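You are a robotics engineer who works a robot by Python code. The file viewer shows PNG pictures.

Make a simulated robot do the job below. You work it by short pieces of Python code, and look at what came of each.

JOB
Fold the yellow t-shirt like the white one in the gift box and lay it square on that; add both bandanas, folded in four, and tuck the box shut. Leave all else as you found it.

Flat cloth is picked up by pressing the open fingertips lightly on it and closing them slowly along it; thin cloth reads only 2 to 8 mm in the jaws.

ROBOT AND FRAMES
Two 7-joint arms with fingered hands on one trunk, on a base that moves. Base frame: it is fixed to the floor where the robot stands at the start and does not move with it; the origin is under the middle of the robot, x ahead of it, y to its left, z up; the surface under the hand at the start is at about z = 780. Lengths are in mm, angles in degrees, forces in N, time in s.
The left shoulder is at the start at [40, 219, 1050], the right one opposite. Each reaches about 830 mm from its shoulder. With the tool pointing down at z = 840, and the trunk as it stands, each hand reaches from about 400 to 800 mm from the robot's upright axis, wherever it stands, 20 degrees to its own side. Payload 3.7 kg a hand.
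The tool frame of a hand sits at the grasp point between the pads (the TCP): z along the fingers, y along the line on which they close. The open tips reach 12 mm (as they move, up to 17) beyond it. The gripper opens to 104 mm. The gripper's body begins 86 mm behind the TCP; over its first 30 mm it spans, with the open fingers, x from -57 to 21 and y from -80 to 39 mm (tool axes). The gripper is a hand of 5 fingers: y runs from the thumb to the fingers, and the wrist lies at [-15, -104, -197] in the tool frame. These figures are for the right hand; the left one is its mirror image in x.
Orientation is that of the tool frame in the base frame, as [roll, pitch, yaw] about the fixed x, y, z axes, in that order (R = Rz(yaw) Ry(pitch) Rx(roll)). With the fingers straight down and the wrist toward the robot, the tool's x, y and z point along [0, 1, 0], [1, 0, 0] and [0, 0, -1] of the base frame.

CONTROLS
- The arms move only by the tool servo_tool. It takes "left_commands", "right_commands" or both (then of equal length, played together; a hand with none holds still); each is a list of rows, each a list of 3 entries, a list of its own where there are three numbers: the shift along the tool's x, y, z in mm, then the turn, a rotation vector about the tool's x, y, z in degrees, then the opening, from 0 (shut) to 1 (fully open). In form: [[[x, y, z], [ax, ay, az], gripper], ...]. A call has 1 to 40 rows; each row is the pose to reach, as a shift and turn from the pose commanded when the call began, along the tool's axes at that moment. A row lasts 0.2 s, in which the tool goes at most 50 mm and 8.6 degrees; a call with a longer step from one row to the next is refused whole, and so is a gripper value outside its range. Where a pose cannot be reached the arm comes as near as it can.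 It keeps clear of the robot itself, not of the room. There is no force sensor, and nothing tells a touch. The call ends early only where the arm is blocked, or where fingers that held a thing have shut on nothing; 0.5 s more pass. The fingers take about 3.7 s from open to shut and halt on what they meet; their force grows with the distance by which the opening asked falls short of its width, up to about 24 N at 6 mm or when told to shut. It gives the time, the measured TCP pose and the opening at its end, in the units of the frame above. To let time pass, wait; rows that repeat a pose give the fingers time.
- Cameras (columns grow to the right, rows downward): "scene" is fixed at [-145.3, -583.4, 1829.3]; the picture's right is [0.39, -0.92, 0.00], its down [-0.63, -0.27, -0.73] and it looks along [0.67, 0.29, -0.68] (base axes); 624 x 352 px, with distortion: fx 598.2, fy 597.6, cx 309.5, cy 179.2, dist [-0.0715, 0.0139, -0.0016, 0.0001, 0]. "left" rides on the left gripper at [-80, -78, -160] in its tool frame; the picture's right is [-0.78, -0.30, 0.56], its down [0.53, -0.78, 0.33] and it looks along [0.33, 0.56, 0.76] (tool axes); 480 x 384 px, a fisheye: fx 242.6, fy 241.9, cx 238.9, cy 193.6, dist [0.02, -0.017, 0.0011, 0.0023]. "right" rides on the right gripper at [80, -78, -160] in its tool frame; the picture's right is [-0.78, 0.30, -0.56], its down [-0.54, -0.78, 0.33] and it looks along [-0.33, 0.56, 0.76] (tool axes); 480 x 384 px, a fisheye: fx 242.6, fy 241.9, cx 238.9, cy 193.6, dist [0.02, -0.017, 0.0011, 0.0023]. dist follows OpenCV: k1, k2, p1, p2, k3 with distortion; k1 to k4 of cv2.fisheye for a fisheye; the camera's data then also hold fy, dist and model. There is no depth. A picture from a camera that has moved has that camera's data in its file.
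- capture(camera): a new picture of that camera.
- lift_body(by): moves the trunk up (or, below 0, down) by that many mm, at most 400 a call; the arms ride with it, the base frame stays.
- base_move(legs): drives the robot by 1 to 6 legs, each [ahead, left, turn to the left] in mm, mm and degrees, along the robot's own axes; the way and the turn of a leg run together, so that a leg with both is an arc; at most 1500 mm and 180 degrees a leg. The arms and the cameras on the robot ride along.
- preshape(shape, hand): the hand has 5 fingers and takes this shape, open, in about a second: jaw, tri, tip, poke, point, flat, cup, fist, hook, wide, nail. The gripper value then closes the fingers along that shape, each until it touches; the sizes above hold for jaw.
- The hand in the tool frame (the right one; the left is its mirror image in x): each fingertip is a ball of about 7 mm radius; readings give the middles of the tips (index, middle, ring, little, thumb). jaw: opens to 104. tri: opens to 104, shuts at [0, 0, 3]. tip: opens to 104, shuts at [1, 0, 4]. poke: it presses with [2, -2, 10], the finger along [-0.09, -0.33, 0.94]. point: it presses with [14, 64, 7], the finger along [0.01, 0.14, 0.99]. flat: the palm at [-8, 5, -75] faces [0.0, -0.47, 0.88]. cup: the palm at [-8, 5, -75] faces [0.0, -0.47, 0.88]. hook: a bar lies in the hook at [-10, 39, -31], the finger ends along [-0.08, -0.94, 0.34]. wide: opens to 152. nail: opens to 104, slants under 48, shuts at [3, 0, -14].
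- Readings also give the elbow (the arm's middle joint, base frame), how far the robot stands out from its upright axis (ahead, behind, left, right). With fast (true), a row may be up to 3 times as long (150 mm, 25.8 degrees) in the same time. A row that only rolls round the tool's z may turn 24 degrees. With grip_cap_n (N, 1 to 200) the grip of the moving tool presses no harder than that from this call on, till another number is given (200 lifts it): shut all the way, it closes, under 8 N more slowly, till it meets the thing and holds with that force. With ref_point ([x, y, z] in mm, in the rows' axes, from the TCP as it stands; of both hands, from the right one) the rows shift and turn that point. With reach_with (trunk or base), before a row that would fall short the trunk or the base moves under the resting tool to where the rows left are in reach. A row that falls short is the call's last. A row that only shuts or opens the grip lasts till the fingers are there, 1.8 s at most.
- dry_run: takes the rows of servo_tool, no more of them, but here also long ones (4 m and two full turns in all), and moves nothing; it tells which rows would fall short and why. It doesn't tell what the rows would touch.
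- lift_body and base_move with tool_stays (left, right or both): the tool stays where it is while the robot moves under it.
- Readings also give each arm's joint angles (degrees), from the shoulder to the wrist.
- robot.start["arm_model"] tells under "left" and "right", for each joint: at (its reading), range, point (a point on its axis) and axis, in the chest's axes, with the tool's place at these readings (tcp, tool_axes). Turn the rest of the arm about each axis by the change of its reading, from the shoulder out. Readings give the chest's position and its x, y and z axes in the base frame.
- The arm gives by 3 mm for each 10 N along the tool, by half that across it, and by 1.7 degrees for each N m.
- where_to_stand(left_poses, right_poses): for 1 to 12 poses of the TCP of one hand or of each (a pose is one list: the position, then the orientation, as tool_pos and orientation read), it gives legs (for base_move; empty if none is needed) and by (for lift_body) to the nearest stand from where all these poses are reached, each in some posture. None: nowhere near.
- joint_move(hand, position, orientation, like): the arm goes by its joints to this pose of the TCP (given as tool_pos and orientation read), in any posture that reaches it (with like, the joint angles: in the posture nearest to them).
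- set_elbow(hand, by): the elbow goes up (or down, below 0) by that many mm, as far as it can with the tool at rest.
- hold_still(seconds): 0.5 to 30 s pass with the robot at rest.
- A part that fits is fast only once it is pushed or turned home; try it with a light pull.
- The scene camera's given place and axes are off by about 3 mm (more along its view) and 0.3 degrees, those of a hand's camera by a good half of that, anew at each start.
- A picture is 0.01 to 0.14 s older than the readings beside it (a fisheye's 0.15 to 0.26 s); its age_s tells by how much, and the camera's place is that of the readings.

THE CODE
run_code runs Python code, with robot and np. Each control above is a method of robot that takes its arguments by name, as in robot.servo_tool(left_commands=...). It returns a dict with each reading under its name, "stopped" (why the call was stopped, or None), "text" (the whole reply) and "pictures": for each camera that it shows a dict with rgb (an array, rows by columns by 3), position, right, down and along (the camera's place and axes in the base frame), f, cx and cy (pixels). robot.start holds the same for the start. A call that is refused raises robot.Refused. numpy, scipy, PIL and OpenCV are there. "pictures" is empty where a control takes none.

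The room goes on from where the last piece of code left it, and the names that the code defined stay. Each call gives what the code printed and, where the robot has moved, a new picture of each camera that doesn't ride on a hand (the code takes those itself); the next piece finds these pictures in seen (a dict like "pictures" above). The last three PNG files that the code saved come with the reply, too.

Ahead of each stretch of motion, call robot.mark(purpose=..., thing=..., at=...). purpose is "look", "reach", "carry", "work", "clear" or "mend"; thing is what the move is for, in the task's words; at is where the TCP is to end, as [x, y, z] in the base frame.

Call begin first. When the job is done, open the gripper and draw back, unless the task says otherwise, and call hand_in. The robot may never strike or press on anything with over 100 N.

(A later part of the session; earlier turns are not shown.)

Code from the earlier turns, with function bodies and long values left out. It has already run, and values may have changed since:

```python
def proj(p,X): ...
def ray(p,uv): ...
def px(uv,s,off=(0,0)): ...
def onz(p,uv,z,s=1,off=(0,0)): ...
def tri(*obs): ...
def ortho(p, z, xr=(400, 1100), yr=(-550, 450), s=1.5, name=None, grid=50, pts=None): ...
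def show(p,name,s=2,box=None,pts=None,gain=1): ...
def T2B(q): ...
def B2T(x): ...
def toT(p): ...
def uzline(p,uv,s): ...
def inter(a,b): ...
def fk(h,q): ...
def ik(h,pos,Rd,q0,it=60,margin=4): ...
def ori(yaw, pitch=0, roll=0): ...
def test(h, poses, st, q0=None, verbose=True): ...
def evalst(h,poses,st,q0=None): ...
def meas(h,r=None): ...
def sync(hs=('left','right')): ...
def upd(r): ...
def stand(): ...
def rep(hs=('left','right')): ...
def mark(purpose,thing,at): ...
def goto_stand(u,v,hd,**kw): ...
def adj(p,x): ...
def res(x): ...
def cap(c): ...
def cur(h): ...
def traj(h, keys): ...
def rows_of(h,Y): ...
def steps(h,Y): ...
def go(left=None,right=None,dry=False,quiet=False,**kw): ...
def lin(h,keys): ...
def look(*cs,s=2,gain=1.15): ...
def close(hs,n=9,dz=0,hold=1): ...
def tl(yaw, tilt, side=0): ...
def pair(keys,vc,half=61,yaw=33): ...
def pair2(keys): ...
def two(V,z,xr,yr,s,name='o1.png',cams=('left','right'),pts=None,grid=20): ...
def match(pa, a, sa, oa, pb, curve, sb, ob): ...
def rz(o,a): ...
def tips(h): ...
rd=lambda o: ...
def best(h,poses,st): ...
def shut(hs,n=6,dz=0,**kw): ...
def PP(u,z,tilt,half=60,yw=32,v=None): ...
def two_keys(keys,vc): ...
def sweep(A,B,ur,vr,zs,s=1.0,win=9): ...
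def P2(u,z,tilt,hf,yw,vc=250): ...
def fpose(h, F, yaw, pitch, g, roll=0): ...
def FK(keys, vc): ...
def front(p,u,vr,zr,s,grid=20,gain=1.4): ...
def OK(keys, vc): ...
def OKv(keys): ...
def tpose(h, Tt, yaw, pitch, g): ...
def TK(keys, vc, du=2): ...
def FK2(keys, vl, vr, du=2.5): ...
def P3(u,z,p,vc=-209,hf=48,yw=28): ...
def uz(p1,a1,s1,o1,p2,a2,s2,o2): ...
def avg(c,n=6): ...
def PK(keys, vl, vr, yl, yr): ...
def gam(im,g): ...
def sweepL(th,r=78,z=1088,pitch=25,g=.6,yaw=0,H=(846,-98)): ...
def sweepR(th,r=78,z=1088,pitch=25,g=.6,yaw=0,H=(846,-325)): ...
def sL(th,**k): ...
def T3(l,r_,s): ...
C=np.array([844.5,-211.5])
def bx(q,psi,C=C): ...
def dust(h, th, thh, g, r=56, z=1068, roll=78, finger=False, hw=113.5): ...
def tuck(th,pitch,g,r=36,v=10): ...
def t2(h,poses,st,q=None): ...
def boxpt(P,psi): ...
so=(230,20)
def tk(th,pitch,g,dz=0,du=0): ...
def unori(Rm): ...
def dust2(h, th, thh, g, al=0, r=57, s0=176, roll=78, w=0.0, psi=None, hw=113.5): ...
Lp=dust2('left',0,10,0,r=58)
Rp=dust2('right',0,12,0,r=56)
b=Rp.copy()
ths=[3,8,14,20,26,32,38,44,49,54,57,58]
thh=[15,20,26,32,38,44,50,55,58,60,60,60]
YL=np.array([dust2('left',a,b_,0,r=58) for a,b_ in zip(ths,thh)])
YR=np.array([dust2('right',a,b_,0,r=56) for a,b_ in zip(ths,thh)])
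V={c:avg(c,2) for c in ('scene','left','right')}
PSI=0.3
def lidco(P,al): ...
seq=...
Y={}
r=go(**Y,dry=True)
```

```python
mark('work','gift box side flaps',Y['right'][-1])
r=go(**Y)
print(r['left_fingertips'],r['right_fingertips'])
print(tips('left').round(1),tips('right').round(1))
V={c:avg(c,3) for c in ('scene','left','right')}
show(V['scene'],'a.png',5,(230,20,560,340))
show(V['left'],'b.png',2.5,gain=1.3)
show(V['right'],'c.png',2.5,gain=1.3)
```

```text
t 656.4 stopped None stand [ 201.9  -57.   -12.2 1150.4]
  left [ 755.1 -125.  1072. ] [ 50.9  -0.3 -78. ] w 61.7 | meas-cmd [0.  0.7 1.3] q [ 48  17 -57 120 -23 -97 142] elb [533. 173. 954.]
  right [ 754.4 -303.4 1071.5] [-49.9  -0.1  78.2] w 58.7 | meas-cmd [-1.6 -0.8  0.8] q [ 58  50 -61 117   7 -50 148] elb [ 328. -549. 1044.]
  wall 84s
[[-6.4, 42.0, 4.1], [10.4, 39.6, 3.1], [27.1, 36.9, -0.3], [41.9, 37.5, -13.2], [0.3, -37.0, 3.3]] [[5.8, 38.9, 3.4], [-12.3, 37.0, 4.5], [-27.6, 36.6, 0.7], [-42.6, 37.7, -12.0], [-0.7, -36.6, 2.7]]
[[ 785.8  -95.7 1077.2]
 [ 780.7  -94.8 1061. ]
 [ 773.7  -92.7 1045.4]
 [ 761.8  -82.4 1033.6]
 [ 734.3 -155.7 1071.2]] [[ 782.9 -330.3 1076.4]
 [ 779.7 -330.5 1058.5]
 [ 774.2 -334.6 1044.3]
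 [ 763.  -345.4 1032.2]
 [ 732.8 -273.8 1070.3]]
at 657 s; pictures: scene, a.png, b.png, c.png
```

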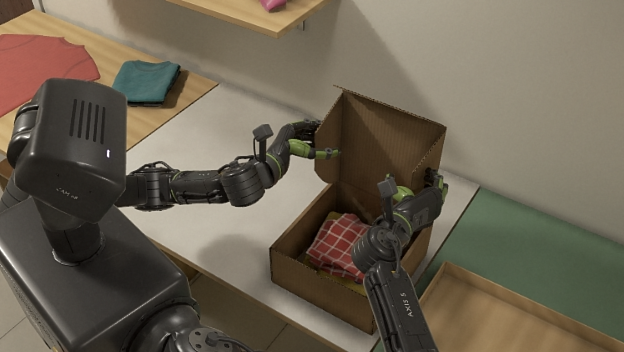

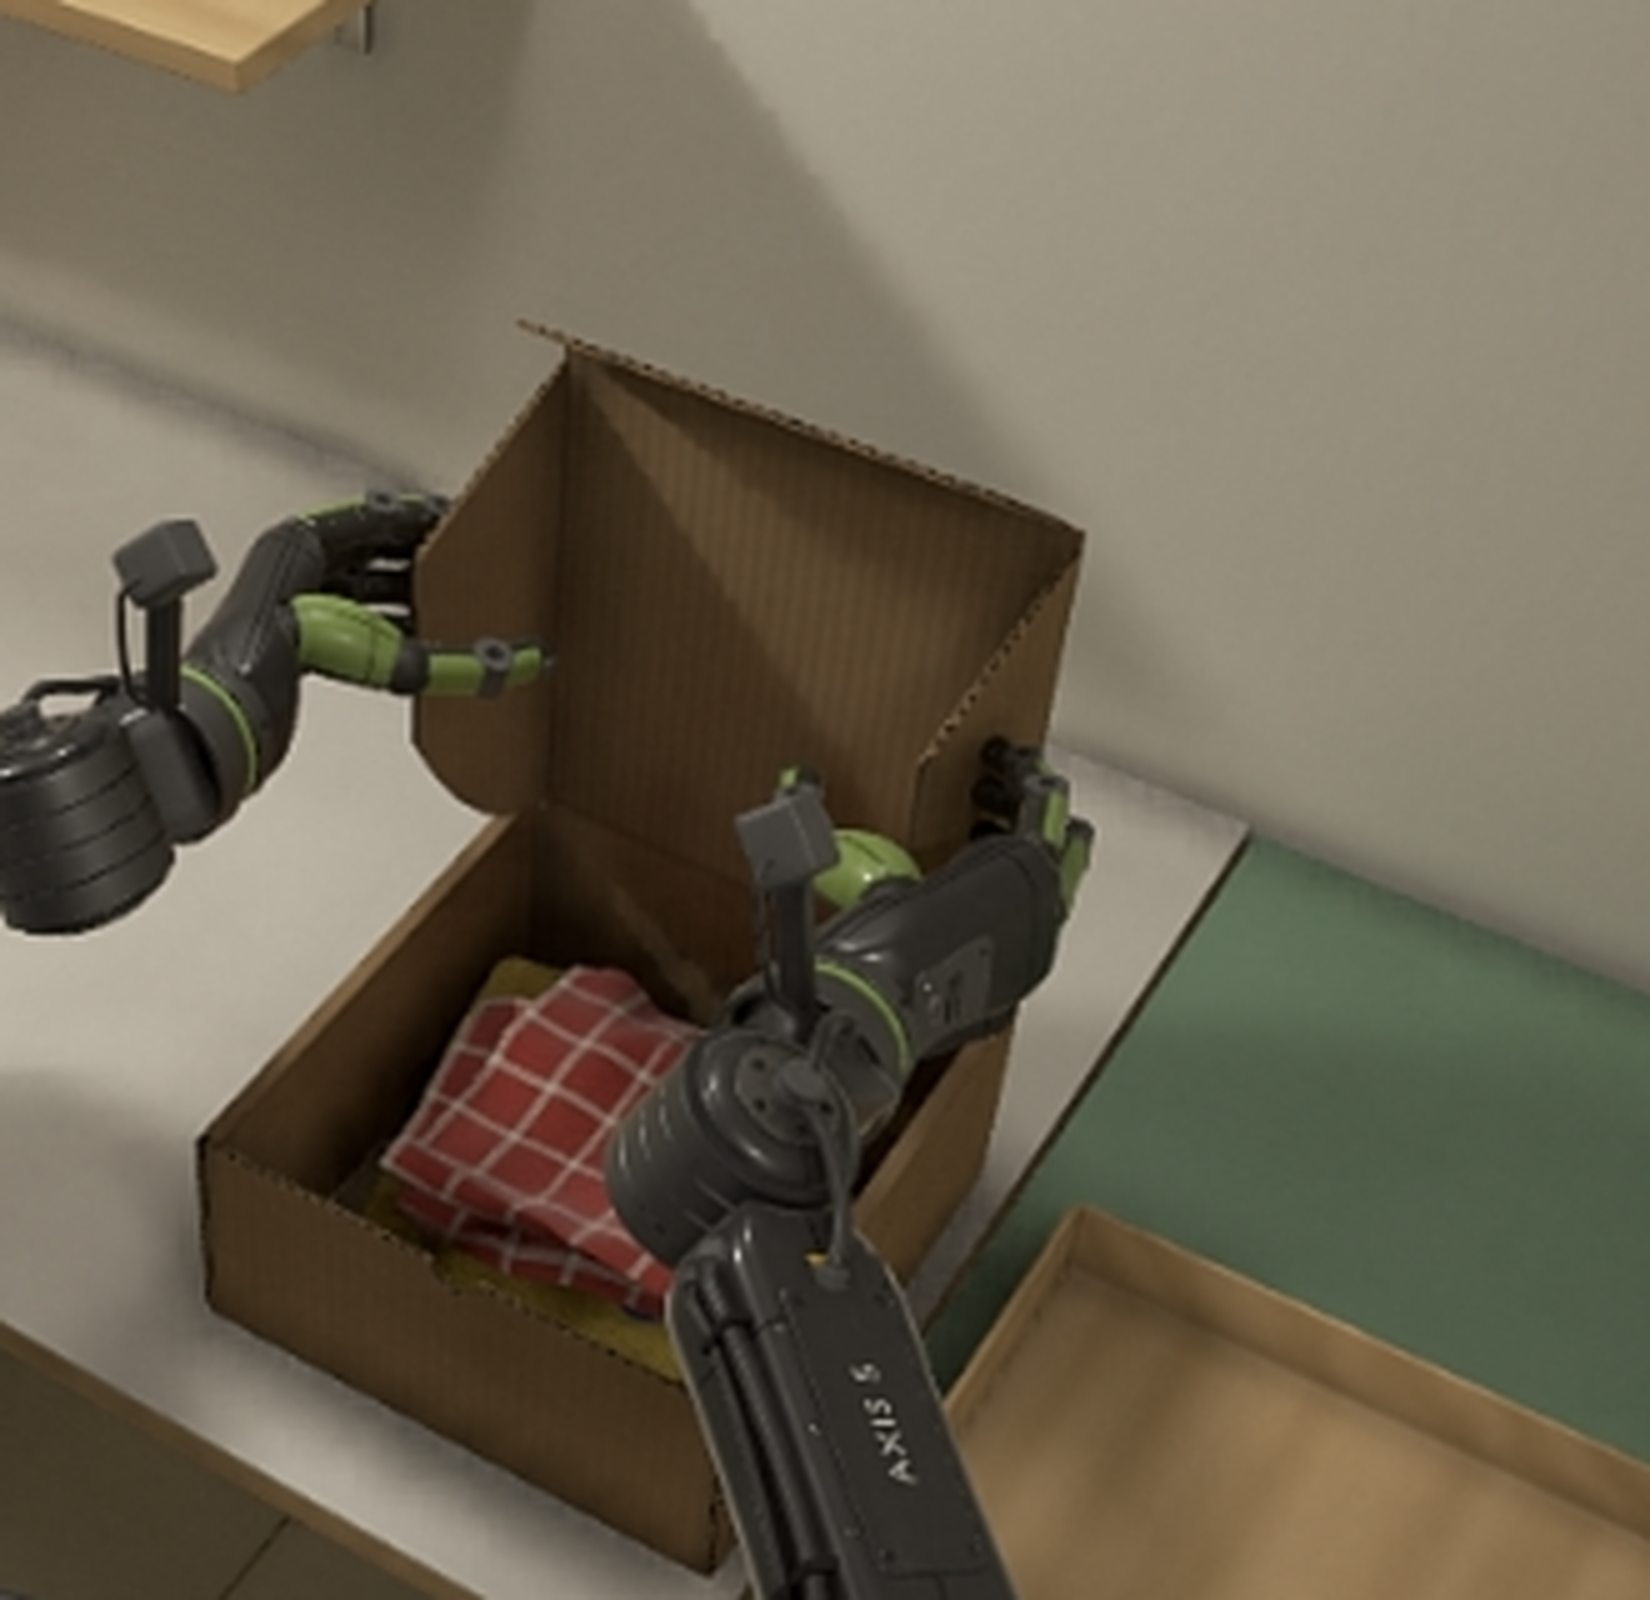

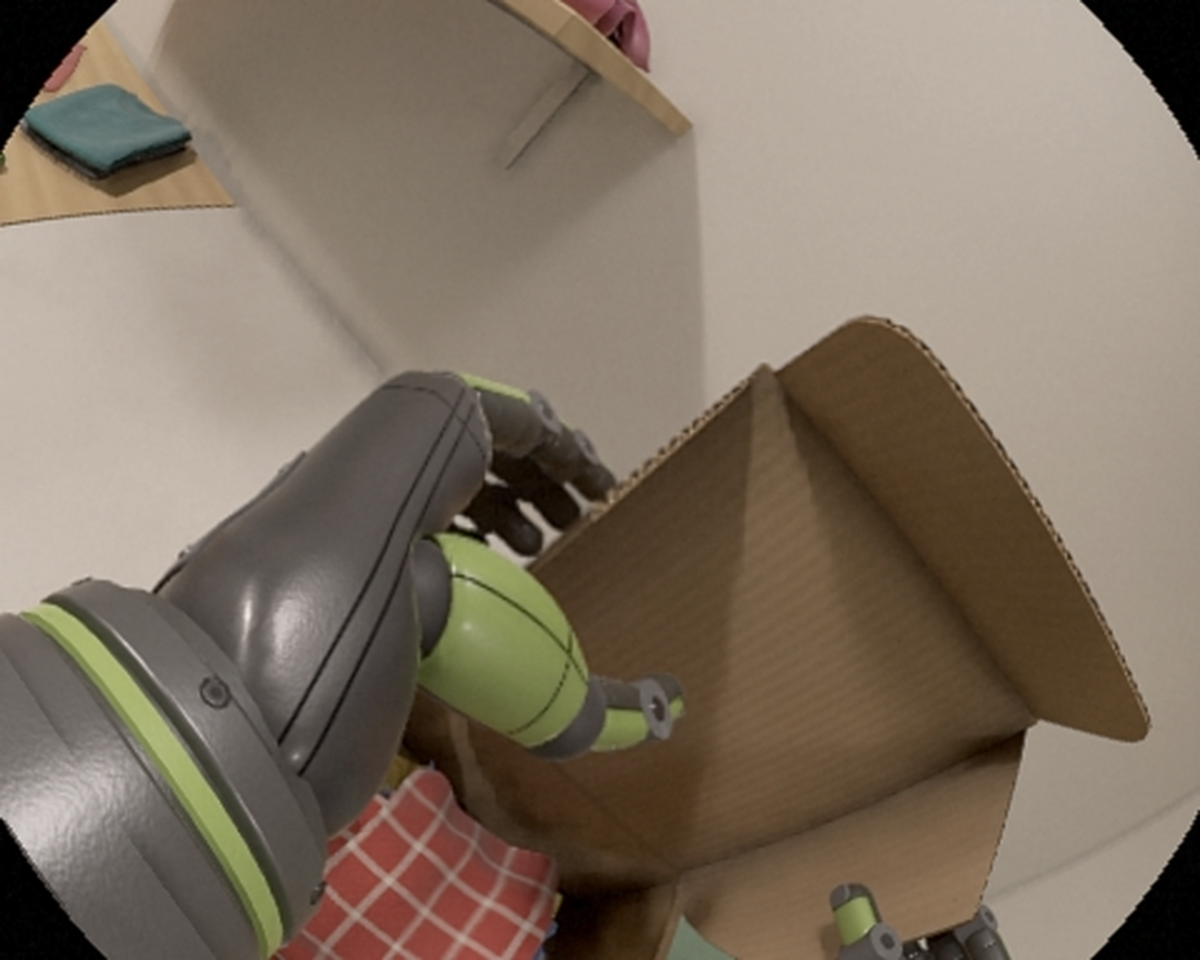

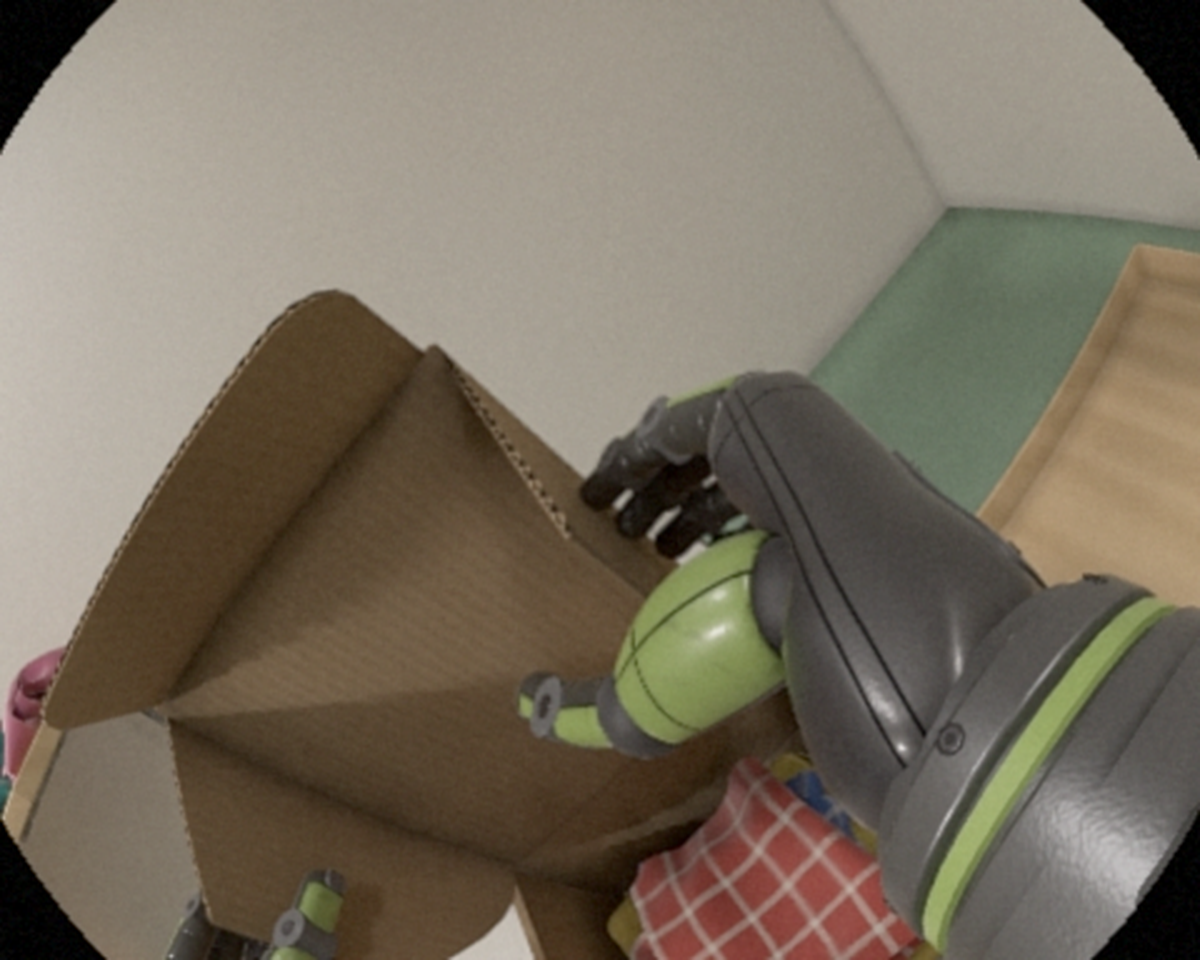

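```python
print('L flap tip',tri((V['left'],(597,510),2.5),(V['right'],(213,924),2.5),(V['scene'],(420,553),5,so)))
print('R flap tip',tri((V['right'],(570,536),2.5),(V['left'],(970,923),2.5),(V['scene'],(920,768),5,so)))
print('lid TL',tri((V['left'],(765,365),2.5),(V['right'],(163,708),2.5),(V['scene'],(566,346),5,so)))
print('lid TR',tri((V['right'],(433,346),2.5),(V['left'],(1036,721),2.5),(V['scene'],(1084,534),5,so)))
print('hinge L',tri((V['right'],(520,866),2.5),(V['scene'],(540,806),5,so)),onz(V['right'],(520,866),894,2.5),'hinge R',onz(V['left'],(682,872),894,2.5))
print('FL top',onz(V['scene'],(196,1142),893,5,so),'FL bottom',onz(V['scene'],(209,1305),780,5,so),'FR bottom',onz(V['scene'],(712,1578),780,5,so))
print('L flap lower corner',onz(V['scene'],(413,742),1003,5,so))
ortho(V['scene'],893,(560,880),(-380,-50),3,name='a.png',grid=20);
```

```text
L flap tip (array([ 735.5, -101.4, 1100.3]), [1.4, 1.6, 2.0])
R flap tip (array([ 736.6, -319. , 1098.1]), [3.2, 0.8, 2.6])
lid TL (array([ 838.4, -105.6, 1141.9]), [1.4, 1.8, 1.7])
lid TR (array([ 841.4, -329.4, 1142.4]), [3.8, 1.8, 3.1])
hinge L (array([ 838.1, -104.5,  889.6]), [2.8, 2.8]) [ 837.94214805 -105.6985214   894.        ] hinge R [ 840.12167531 -326.91875421  894.        ]
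FL top [582.46633156 -95.78322451 893.        ] FL bottom [585.32051738 -94.09169339 780.        ] FR bottom [ 585.52178466 -344.14151465  780.        ]
L flap lower corner [ 733.10788203 -102.50894992 1003.        ]
at 657 s; pictures: a.png
```

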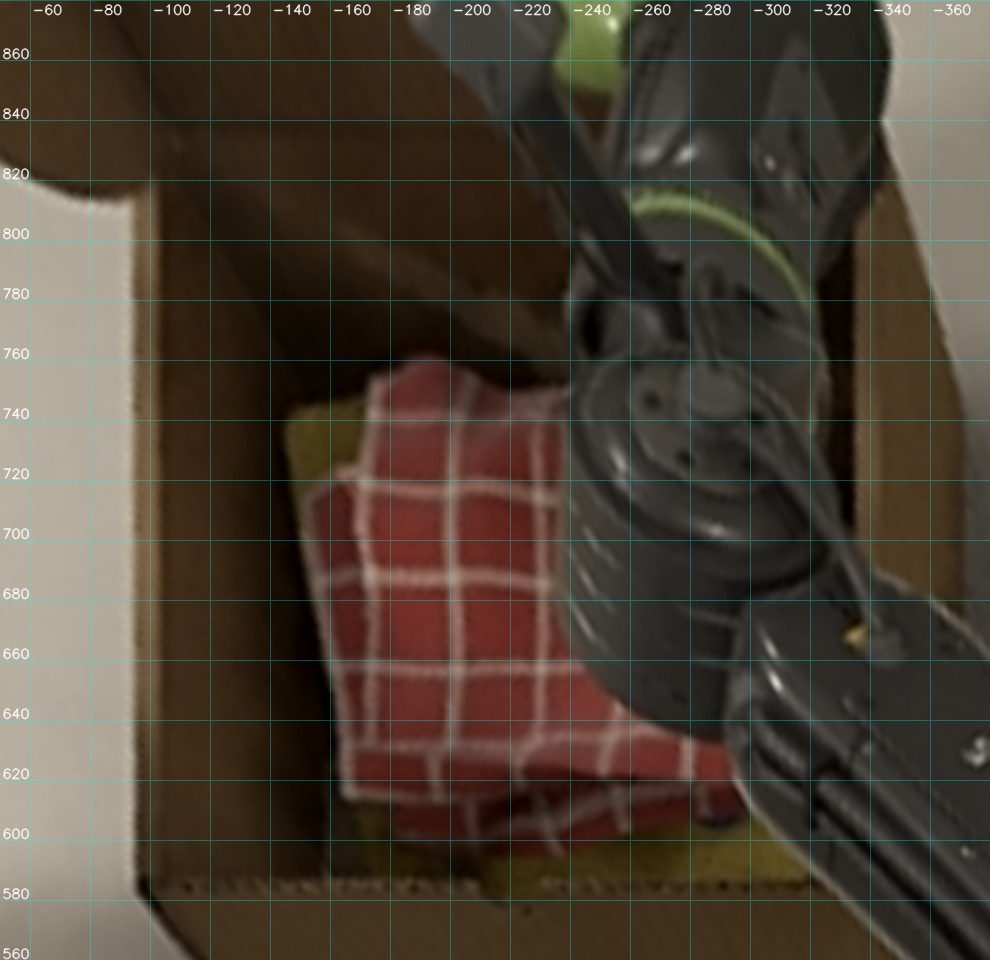

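```python
C[:]=[839.3,-217.5]; PSI=0.2
IDX={'left':np.array([-6,39.,3.5]),'right':np.array([6,39.,3.5])}
P0={h:cur(h)[:3]+ori(*cur(h)[3:6])@IDX[h] for h in IDX}; print(P0)
def tilt(h,al,thh,dv,g=None,ds=0):
    sg=1 if h=='left' else -1; a=np.radians(al); x=P0[h][0]-C[0]; z=P0[h][2]-892+ds
    P=np.array([C[0]+x*np.cos(a)-z*np.sin(a),P0[h][1]+dv,892+z*np.cos(a)+x*np.sin(a)])
    Rm=ori(sg*thh,0,-sg*78); return np.r_[P-Rm@IDX[h],sg*thh,0,-sg*78,.55]
als=[.5,2,5,9,13,17,21,25,28,30]; f=[.3,.65,.9,1,1,1,1,1,1,1]
Y={'left':np.array([tilt('left',a,50-a*.1,-7.5*k) for a,k in zip(als,f)]),'right':np.array([tilt('right',a,50-a*.1,2*k) for a,k in zip(als,f)])}
mark('work','gift box lid',Y['right'][-1])
r=go(**Y)
print(tips('left').round(1),tips('right').round(1))
V={c:avg(c,3) for c in ('scene','left','right')}
show(V['scene'],'a.png',5,(230,20,560,340),gain=1.3)
show(V['left'],'b.png',2.5,gain=1.3)
show(V['right'],'c.png',2.5,gain=1.3)
```

```text
{'left': array([ 783.60989617,  -98.68186272, 1075.8688856 ]), 'right': array([ 784.81735093, -329.28662808, 1075.8688856 ])}
t 659.4 stopped None stand [ 201.8  -56.9  -12.2 1150.4]
  left [ 668.6 -131.4 1020.7] [ 47.3  -0.1 -78. ] w 58.7 | meas-cmd [-0.5  0.2  2.5] q [ 33  16 -62 130 -38 -98 140] elb [474. 176. 896.]
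  right [ 668.3 -302.7 1019.7] [-47.3  -0.   78.2] w 56.4 | meas-cmd [-1.8 -0.7  0.8] q [ 37  60 -53 131  -6 -47 154] elb [ 247. -566. 1020.]
  wall 47s
[[ 698.4 -106.5 1025.1]
 [ 694.3 -105.8 1008.6]
 [ 689.3 -100.2  994.2]
 [ 678.1  -89.2  982.4]
 [ 645.9 -160.7 1019.8]] [[ 696.1 -325.4 1024.5]
 [ 694.1 -327.9 1007.7]
 [ 689.5 -332.9  992.5]
 [ 678.9 -344.3  980.5]
 [ 645.4 -274.1 1018.5]]
at 659 s; pictures: scene, a.png, b.png, c.png
```

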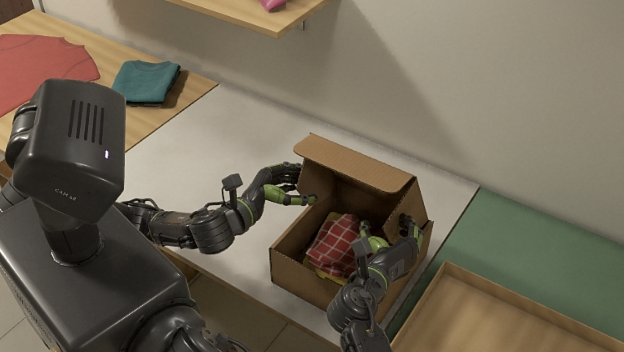

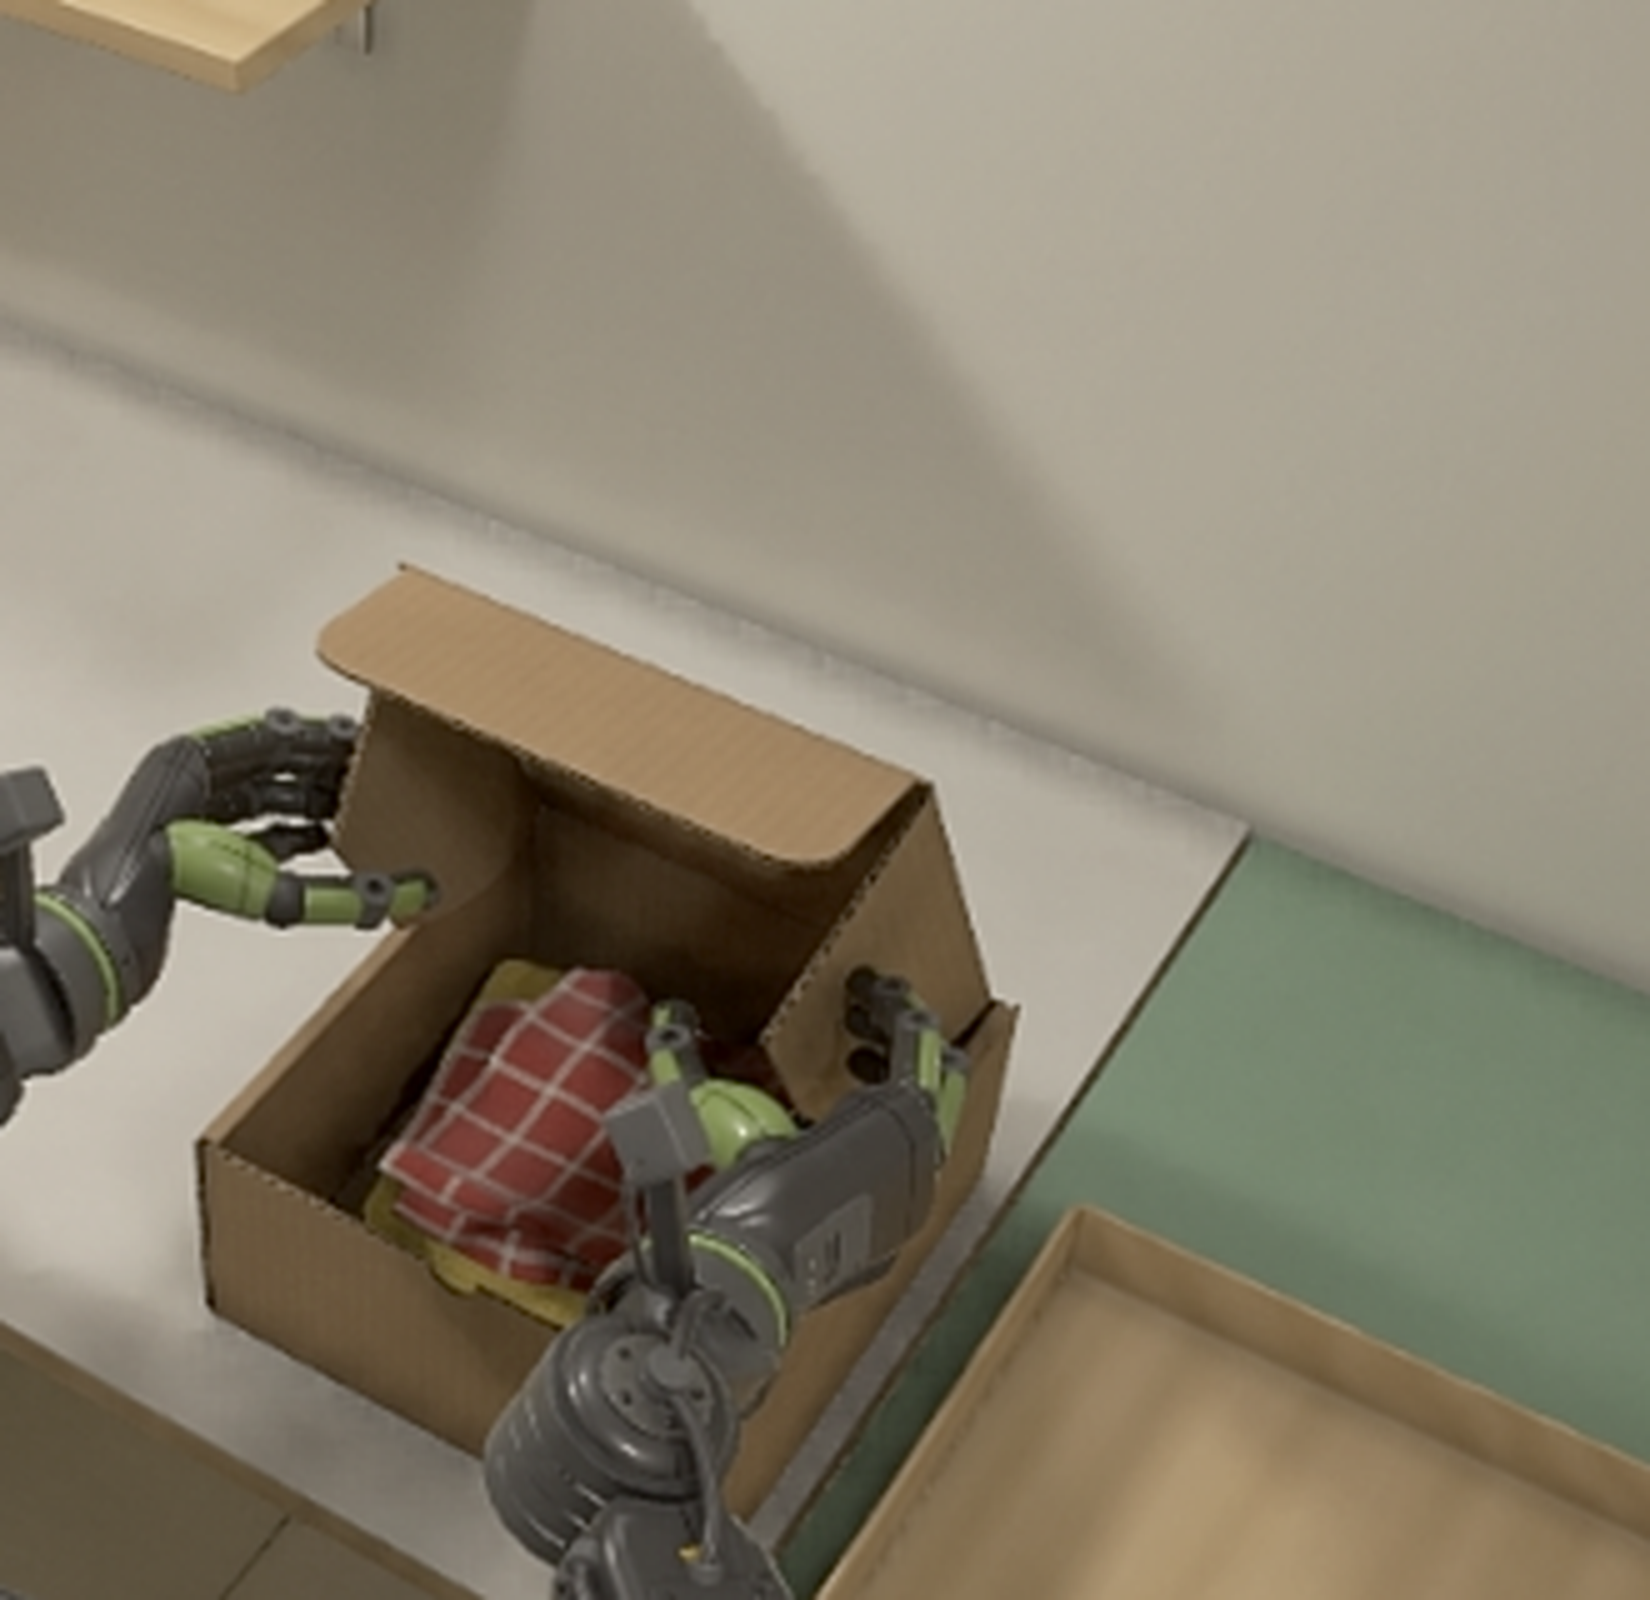

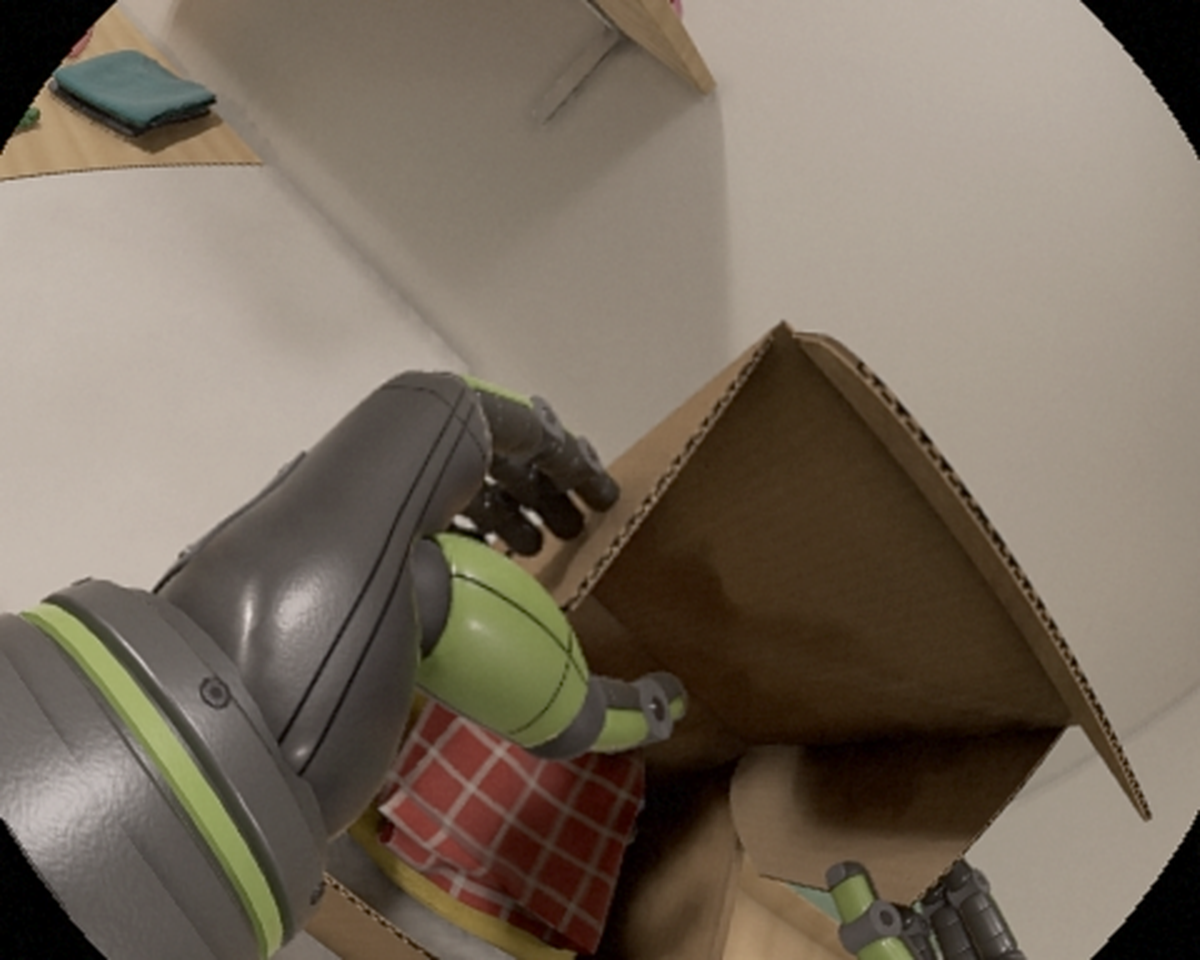

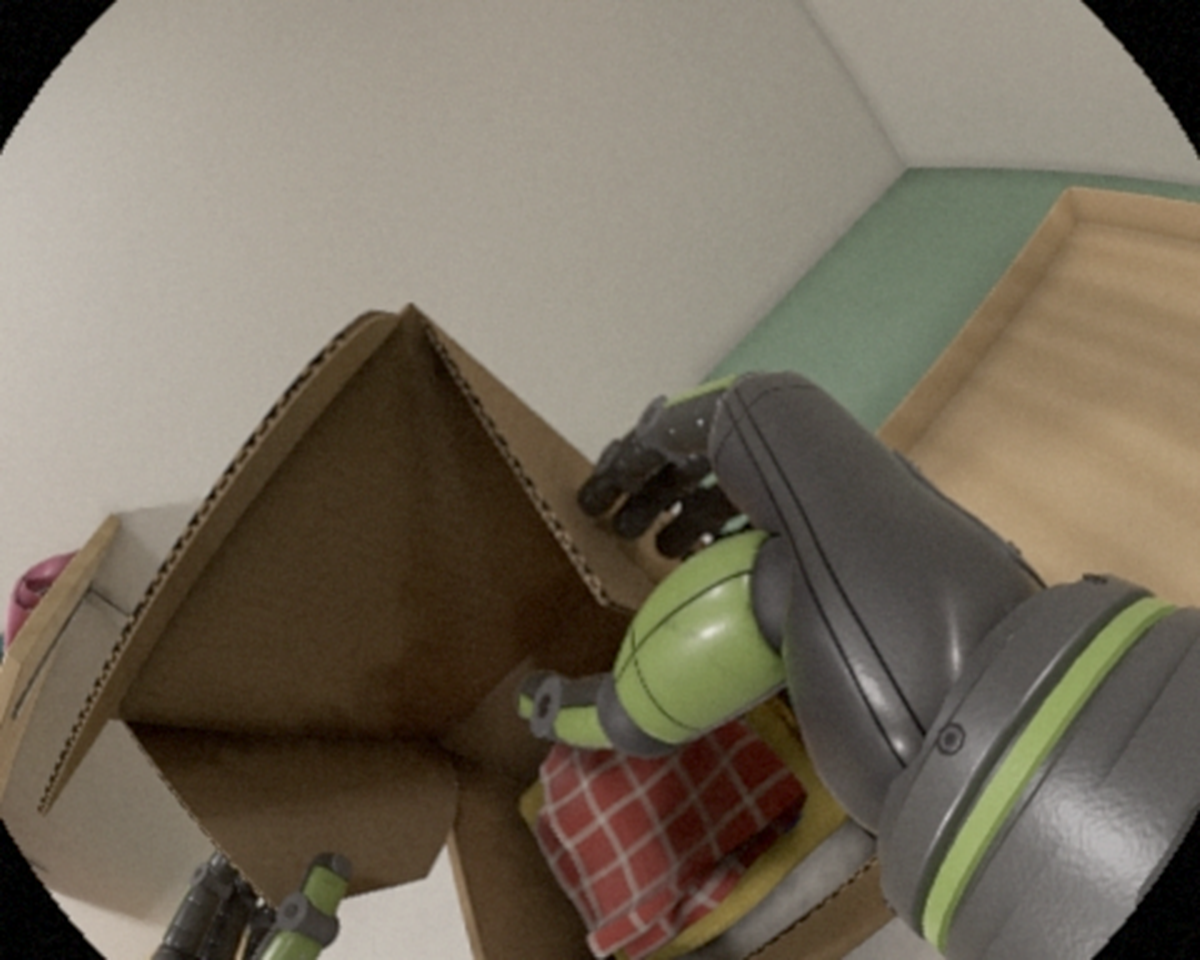

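```python
als=[32,35,39,43,47,50,52,53]
Y={'left':np.array([tilt('left',a,47-(a-30)*.15,-7.5,ds=.5) for a in als]),'right':np.array([tilt('right',a,47-(a-30)*.15,1,ds=0) for a in als])}
r=robot.dry_run(left_commands=rows_of('left',Y['left']),right_commands=rows_of('right',Y['right'])); print(r['text'][:200])
if 'every row is in reach' in r['text']:
    mark('work','gift box lid',Y['right'][-1])
    r=go(**Y)
    print(tips('left').round(1),tips('right').round(1))
    V={c:avg(c,3) for c in ('scene','left','right')}
    show(V['scene'],'a.png',6,(230,100,480,350),gain=1.3)
    show(V['left'],'b.png',2.5,gain=1.5)
    show(V['right'],'c.png',2.5,gain=1.5)
```

```text
every row is in reach
left fingertips at the last pose, as now bent (base frame): [[627.0, -225.0, 959.0], [624.0, -224.0, 942.0], [621.0, -217.0, 927.0], [613.0, -203.0, 915.0], [563.0, -264.0, 953.0
t 661.3 stopped None stand [ 201.9  -57.   -12.2 1150.3]
  left [ 625.4 -130.3  954. ] [ 43.9   0.3 -78. ] w 58.7 | meas-cmd [-1.6 -0.6  0.7] q [ 24  21 -71 130 -48 -92 149] elb [434. 215. 878.]
  right [ 626.7 -305.4  955.1] [-43.8   0.3  78.1] w 56.8 | meas-cmd [-1.5 -0.6  1.1] q [  6  56 -33 130 -15 -33 148] elb [ 176. -542.  970.]
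  wall 5s
[[ 656.6 -107.3  958.7]
 [ 652.6 -106.3  942.1]
 [ 648.  -100.4  927.8]
 [ 637.6  -88.6  916. ]
 [ 600.9 -158.2  952.8]] [[ 655.7 -326.4  960.1]
 [ 653.9 -329.1  943.3]
 [ 649.7 -334.4  928.1]
 [ 639.8 -346.5  916.1]
 [ 602.  -278.3  953.7]]
at 661 s; pictures: scene, a.png, b.png, c.png
```

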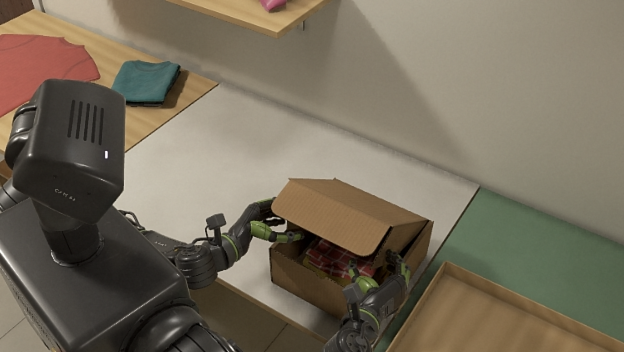

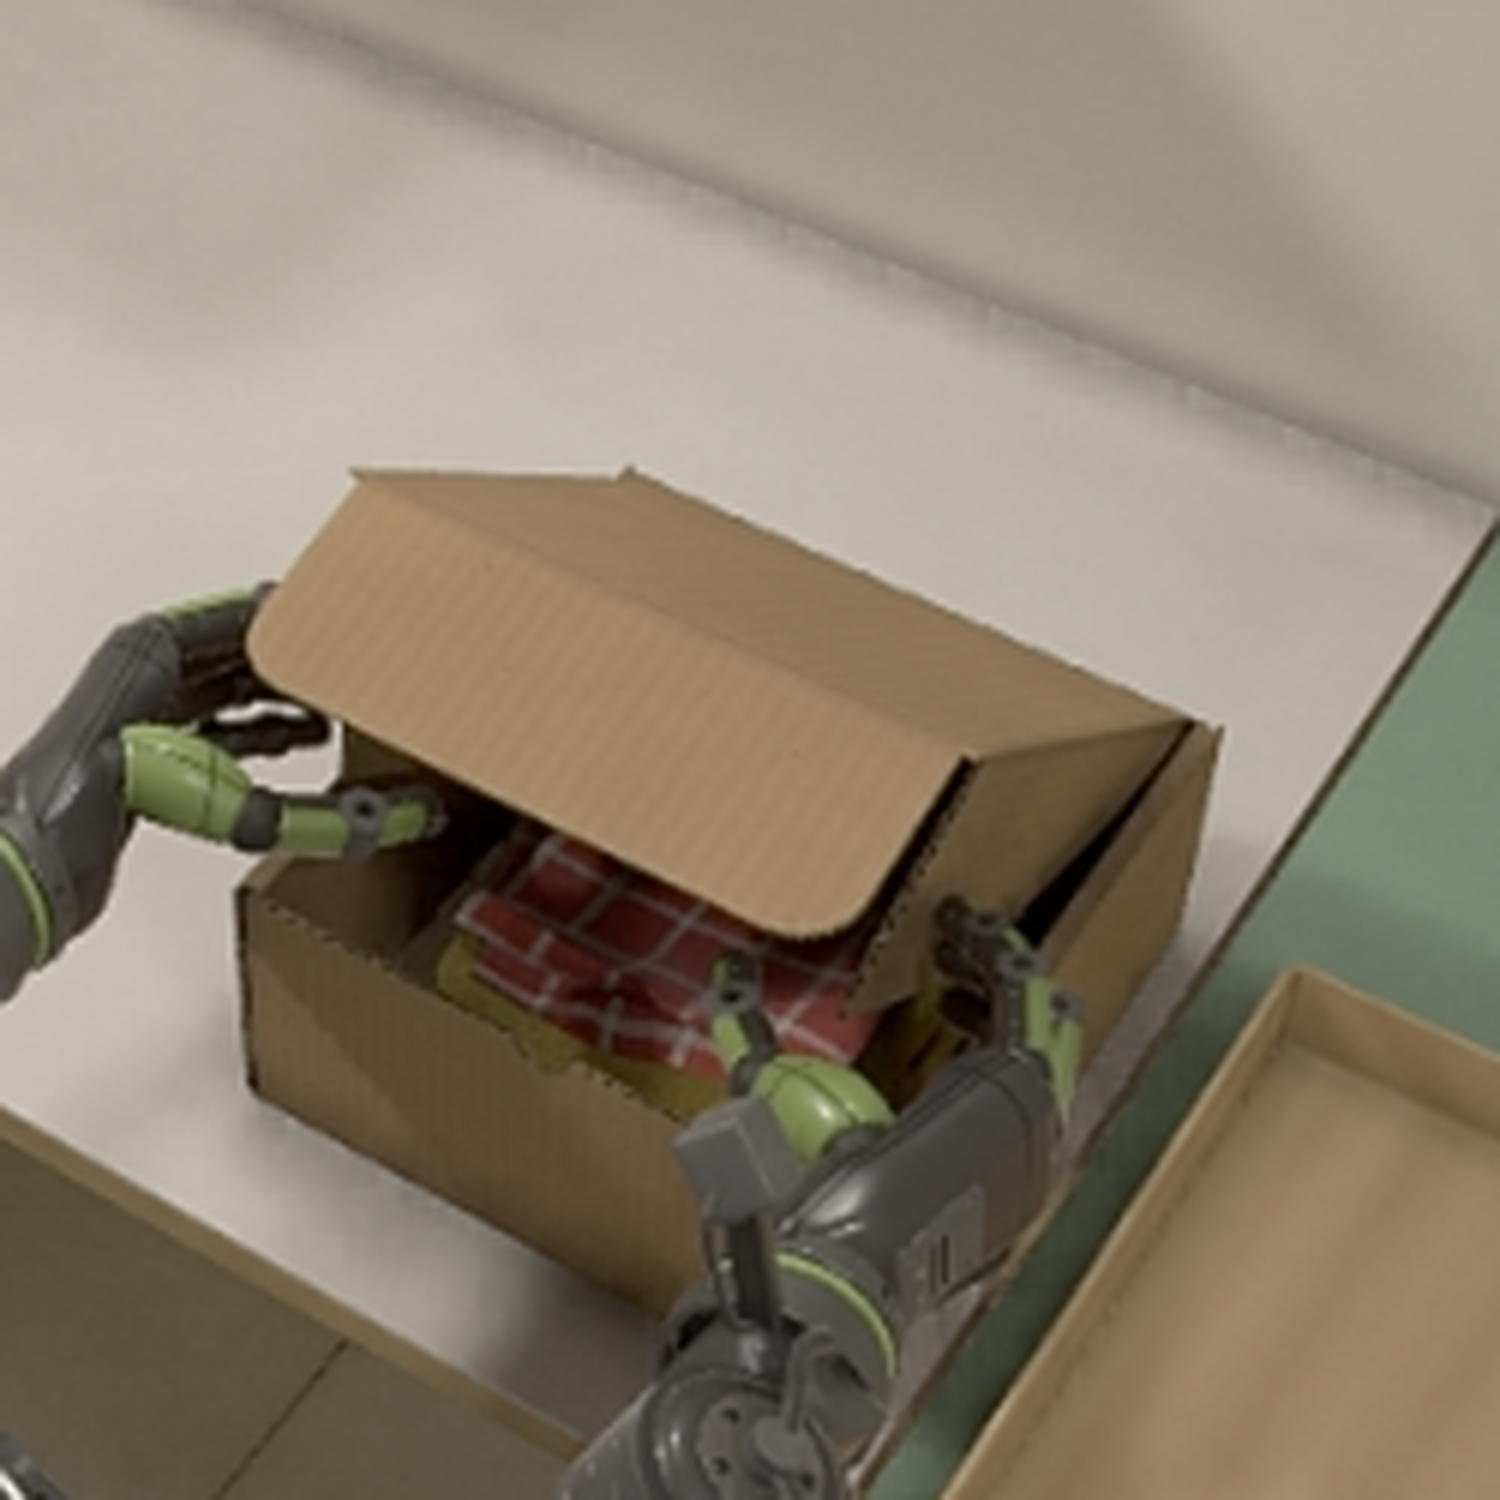

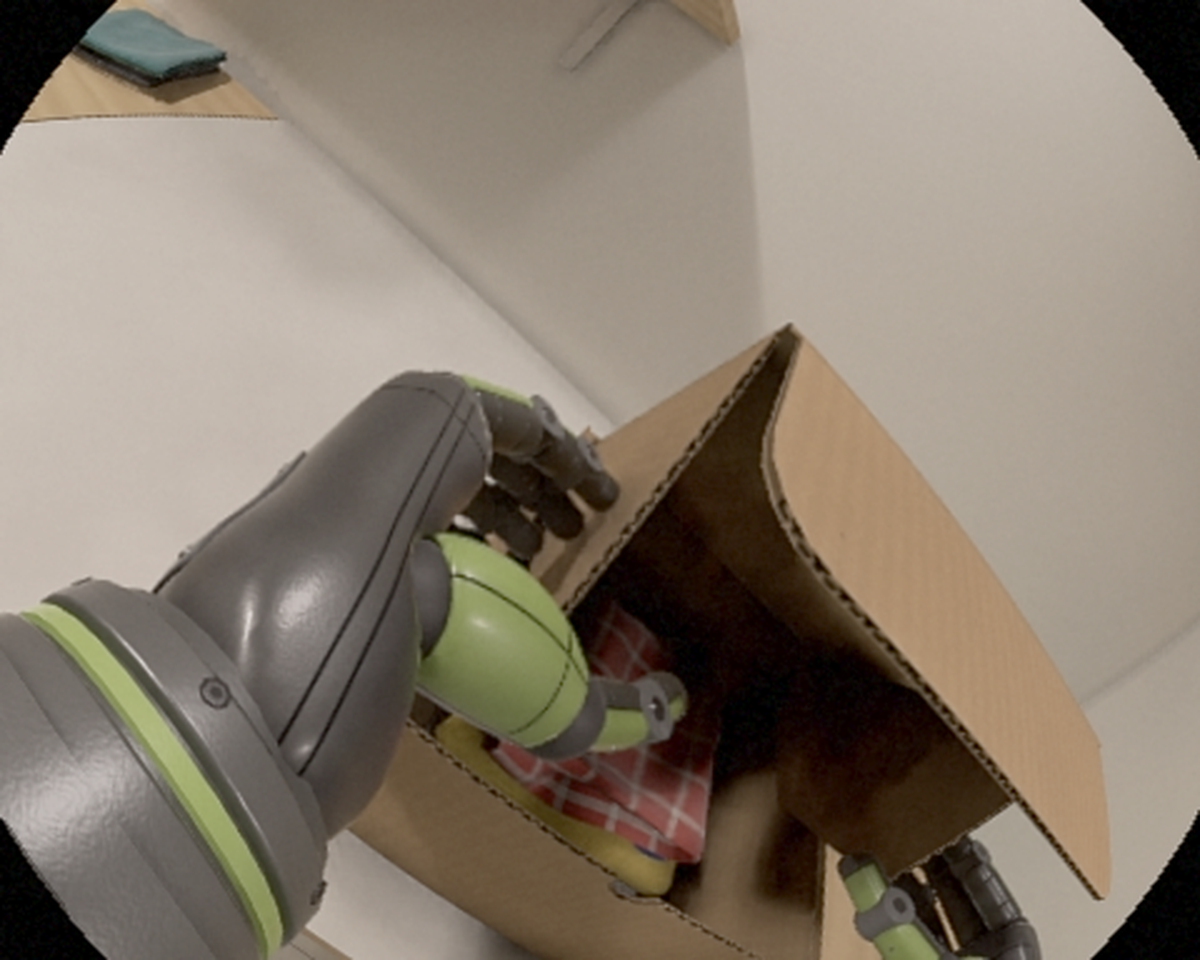

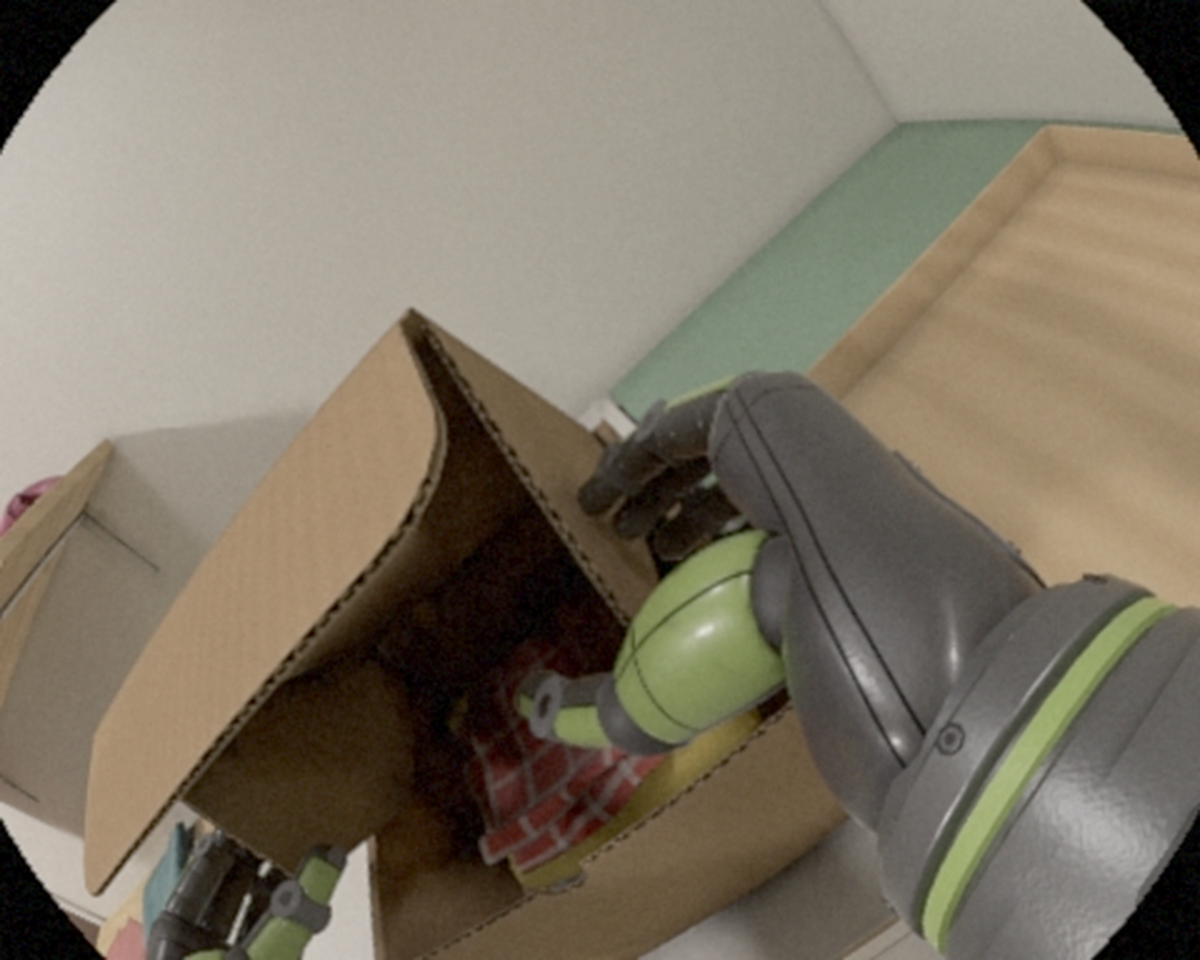

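```python
KL=[(2,[627,-116,954,43,0,-78,.55]),(6,[598,-52,964,34,2,-72,.5])]
KR=[(2,[628,-322,954,-43,0,78,.55]),(6,[602,-388,966,-32,0,72,.5])]
mark('clear','gift box side flaps',KR[-1][1])
r=go(left=KL,right=KR)
V={c:avg(c,3) for c in ('scene','left','right')}
show(V['scene'],'a.png',6,(230,100,480,350),gain=1.3)
show(V['left'],'b.png',2.5,gain=1.5)
show(V['right'],'c.png',2.5,gain=1.5)
```

```text
t 663.5 stopped None stand [ 201.9  -57.   -12.2 1149.9]
  left [607.4 -69.1 960.4] [ 36.5   1.5 -74. ] w 52.5 | meas-cmd [  9.4 -17.1  -3.6] q [ 23  39 -69 144 -39 -86 148] elb [429. 305. 915.]
  right [ 606.9 -377.6  964.4] [-34.    0.3  73.2] w 53.1 | meas-cmd [ 4.9 10.4 -1.6] q [ -2  76 -21 123  -4  -8 151] elb [ 145. -585. 1069.]
  wall 23s
at 664 s; pictures: scene, a.png, b.png, c.png
```

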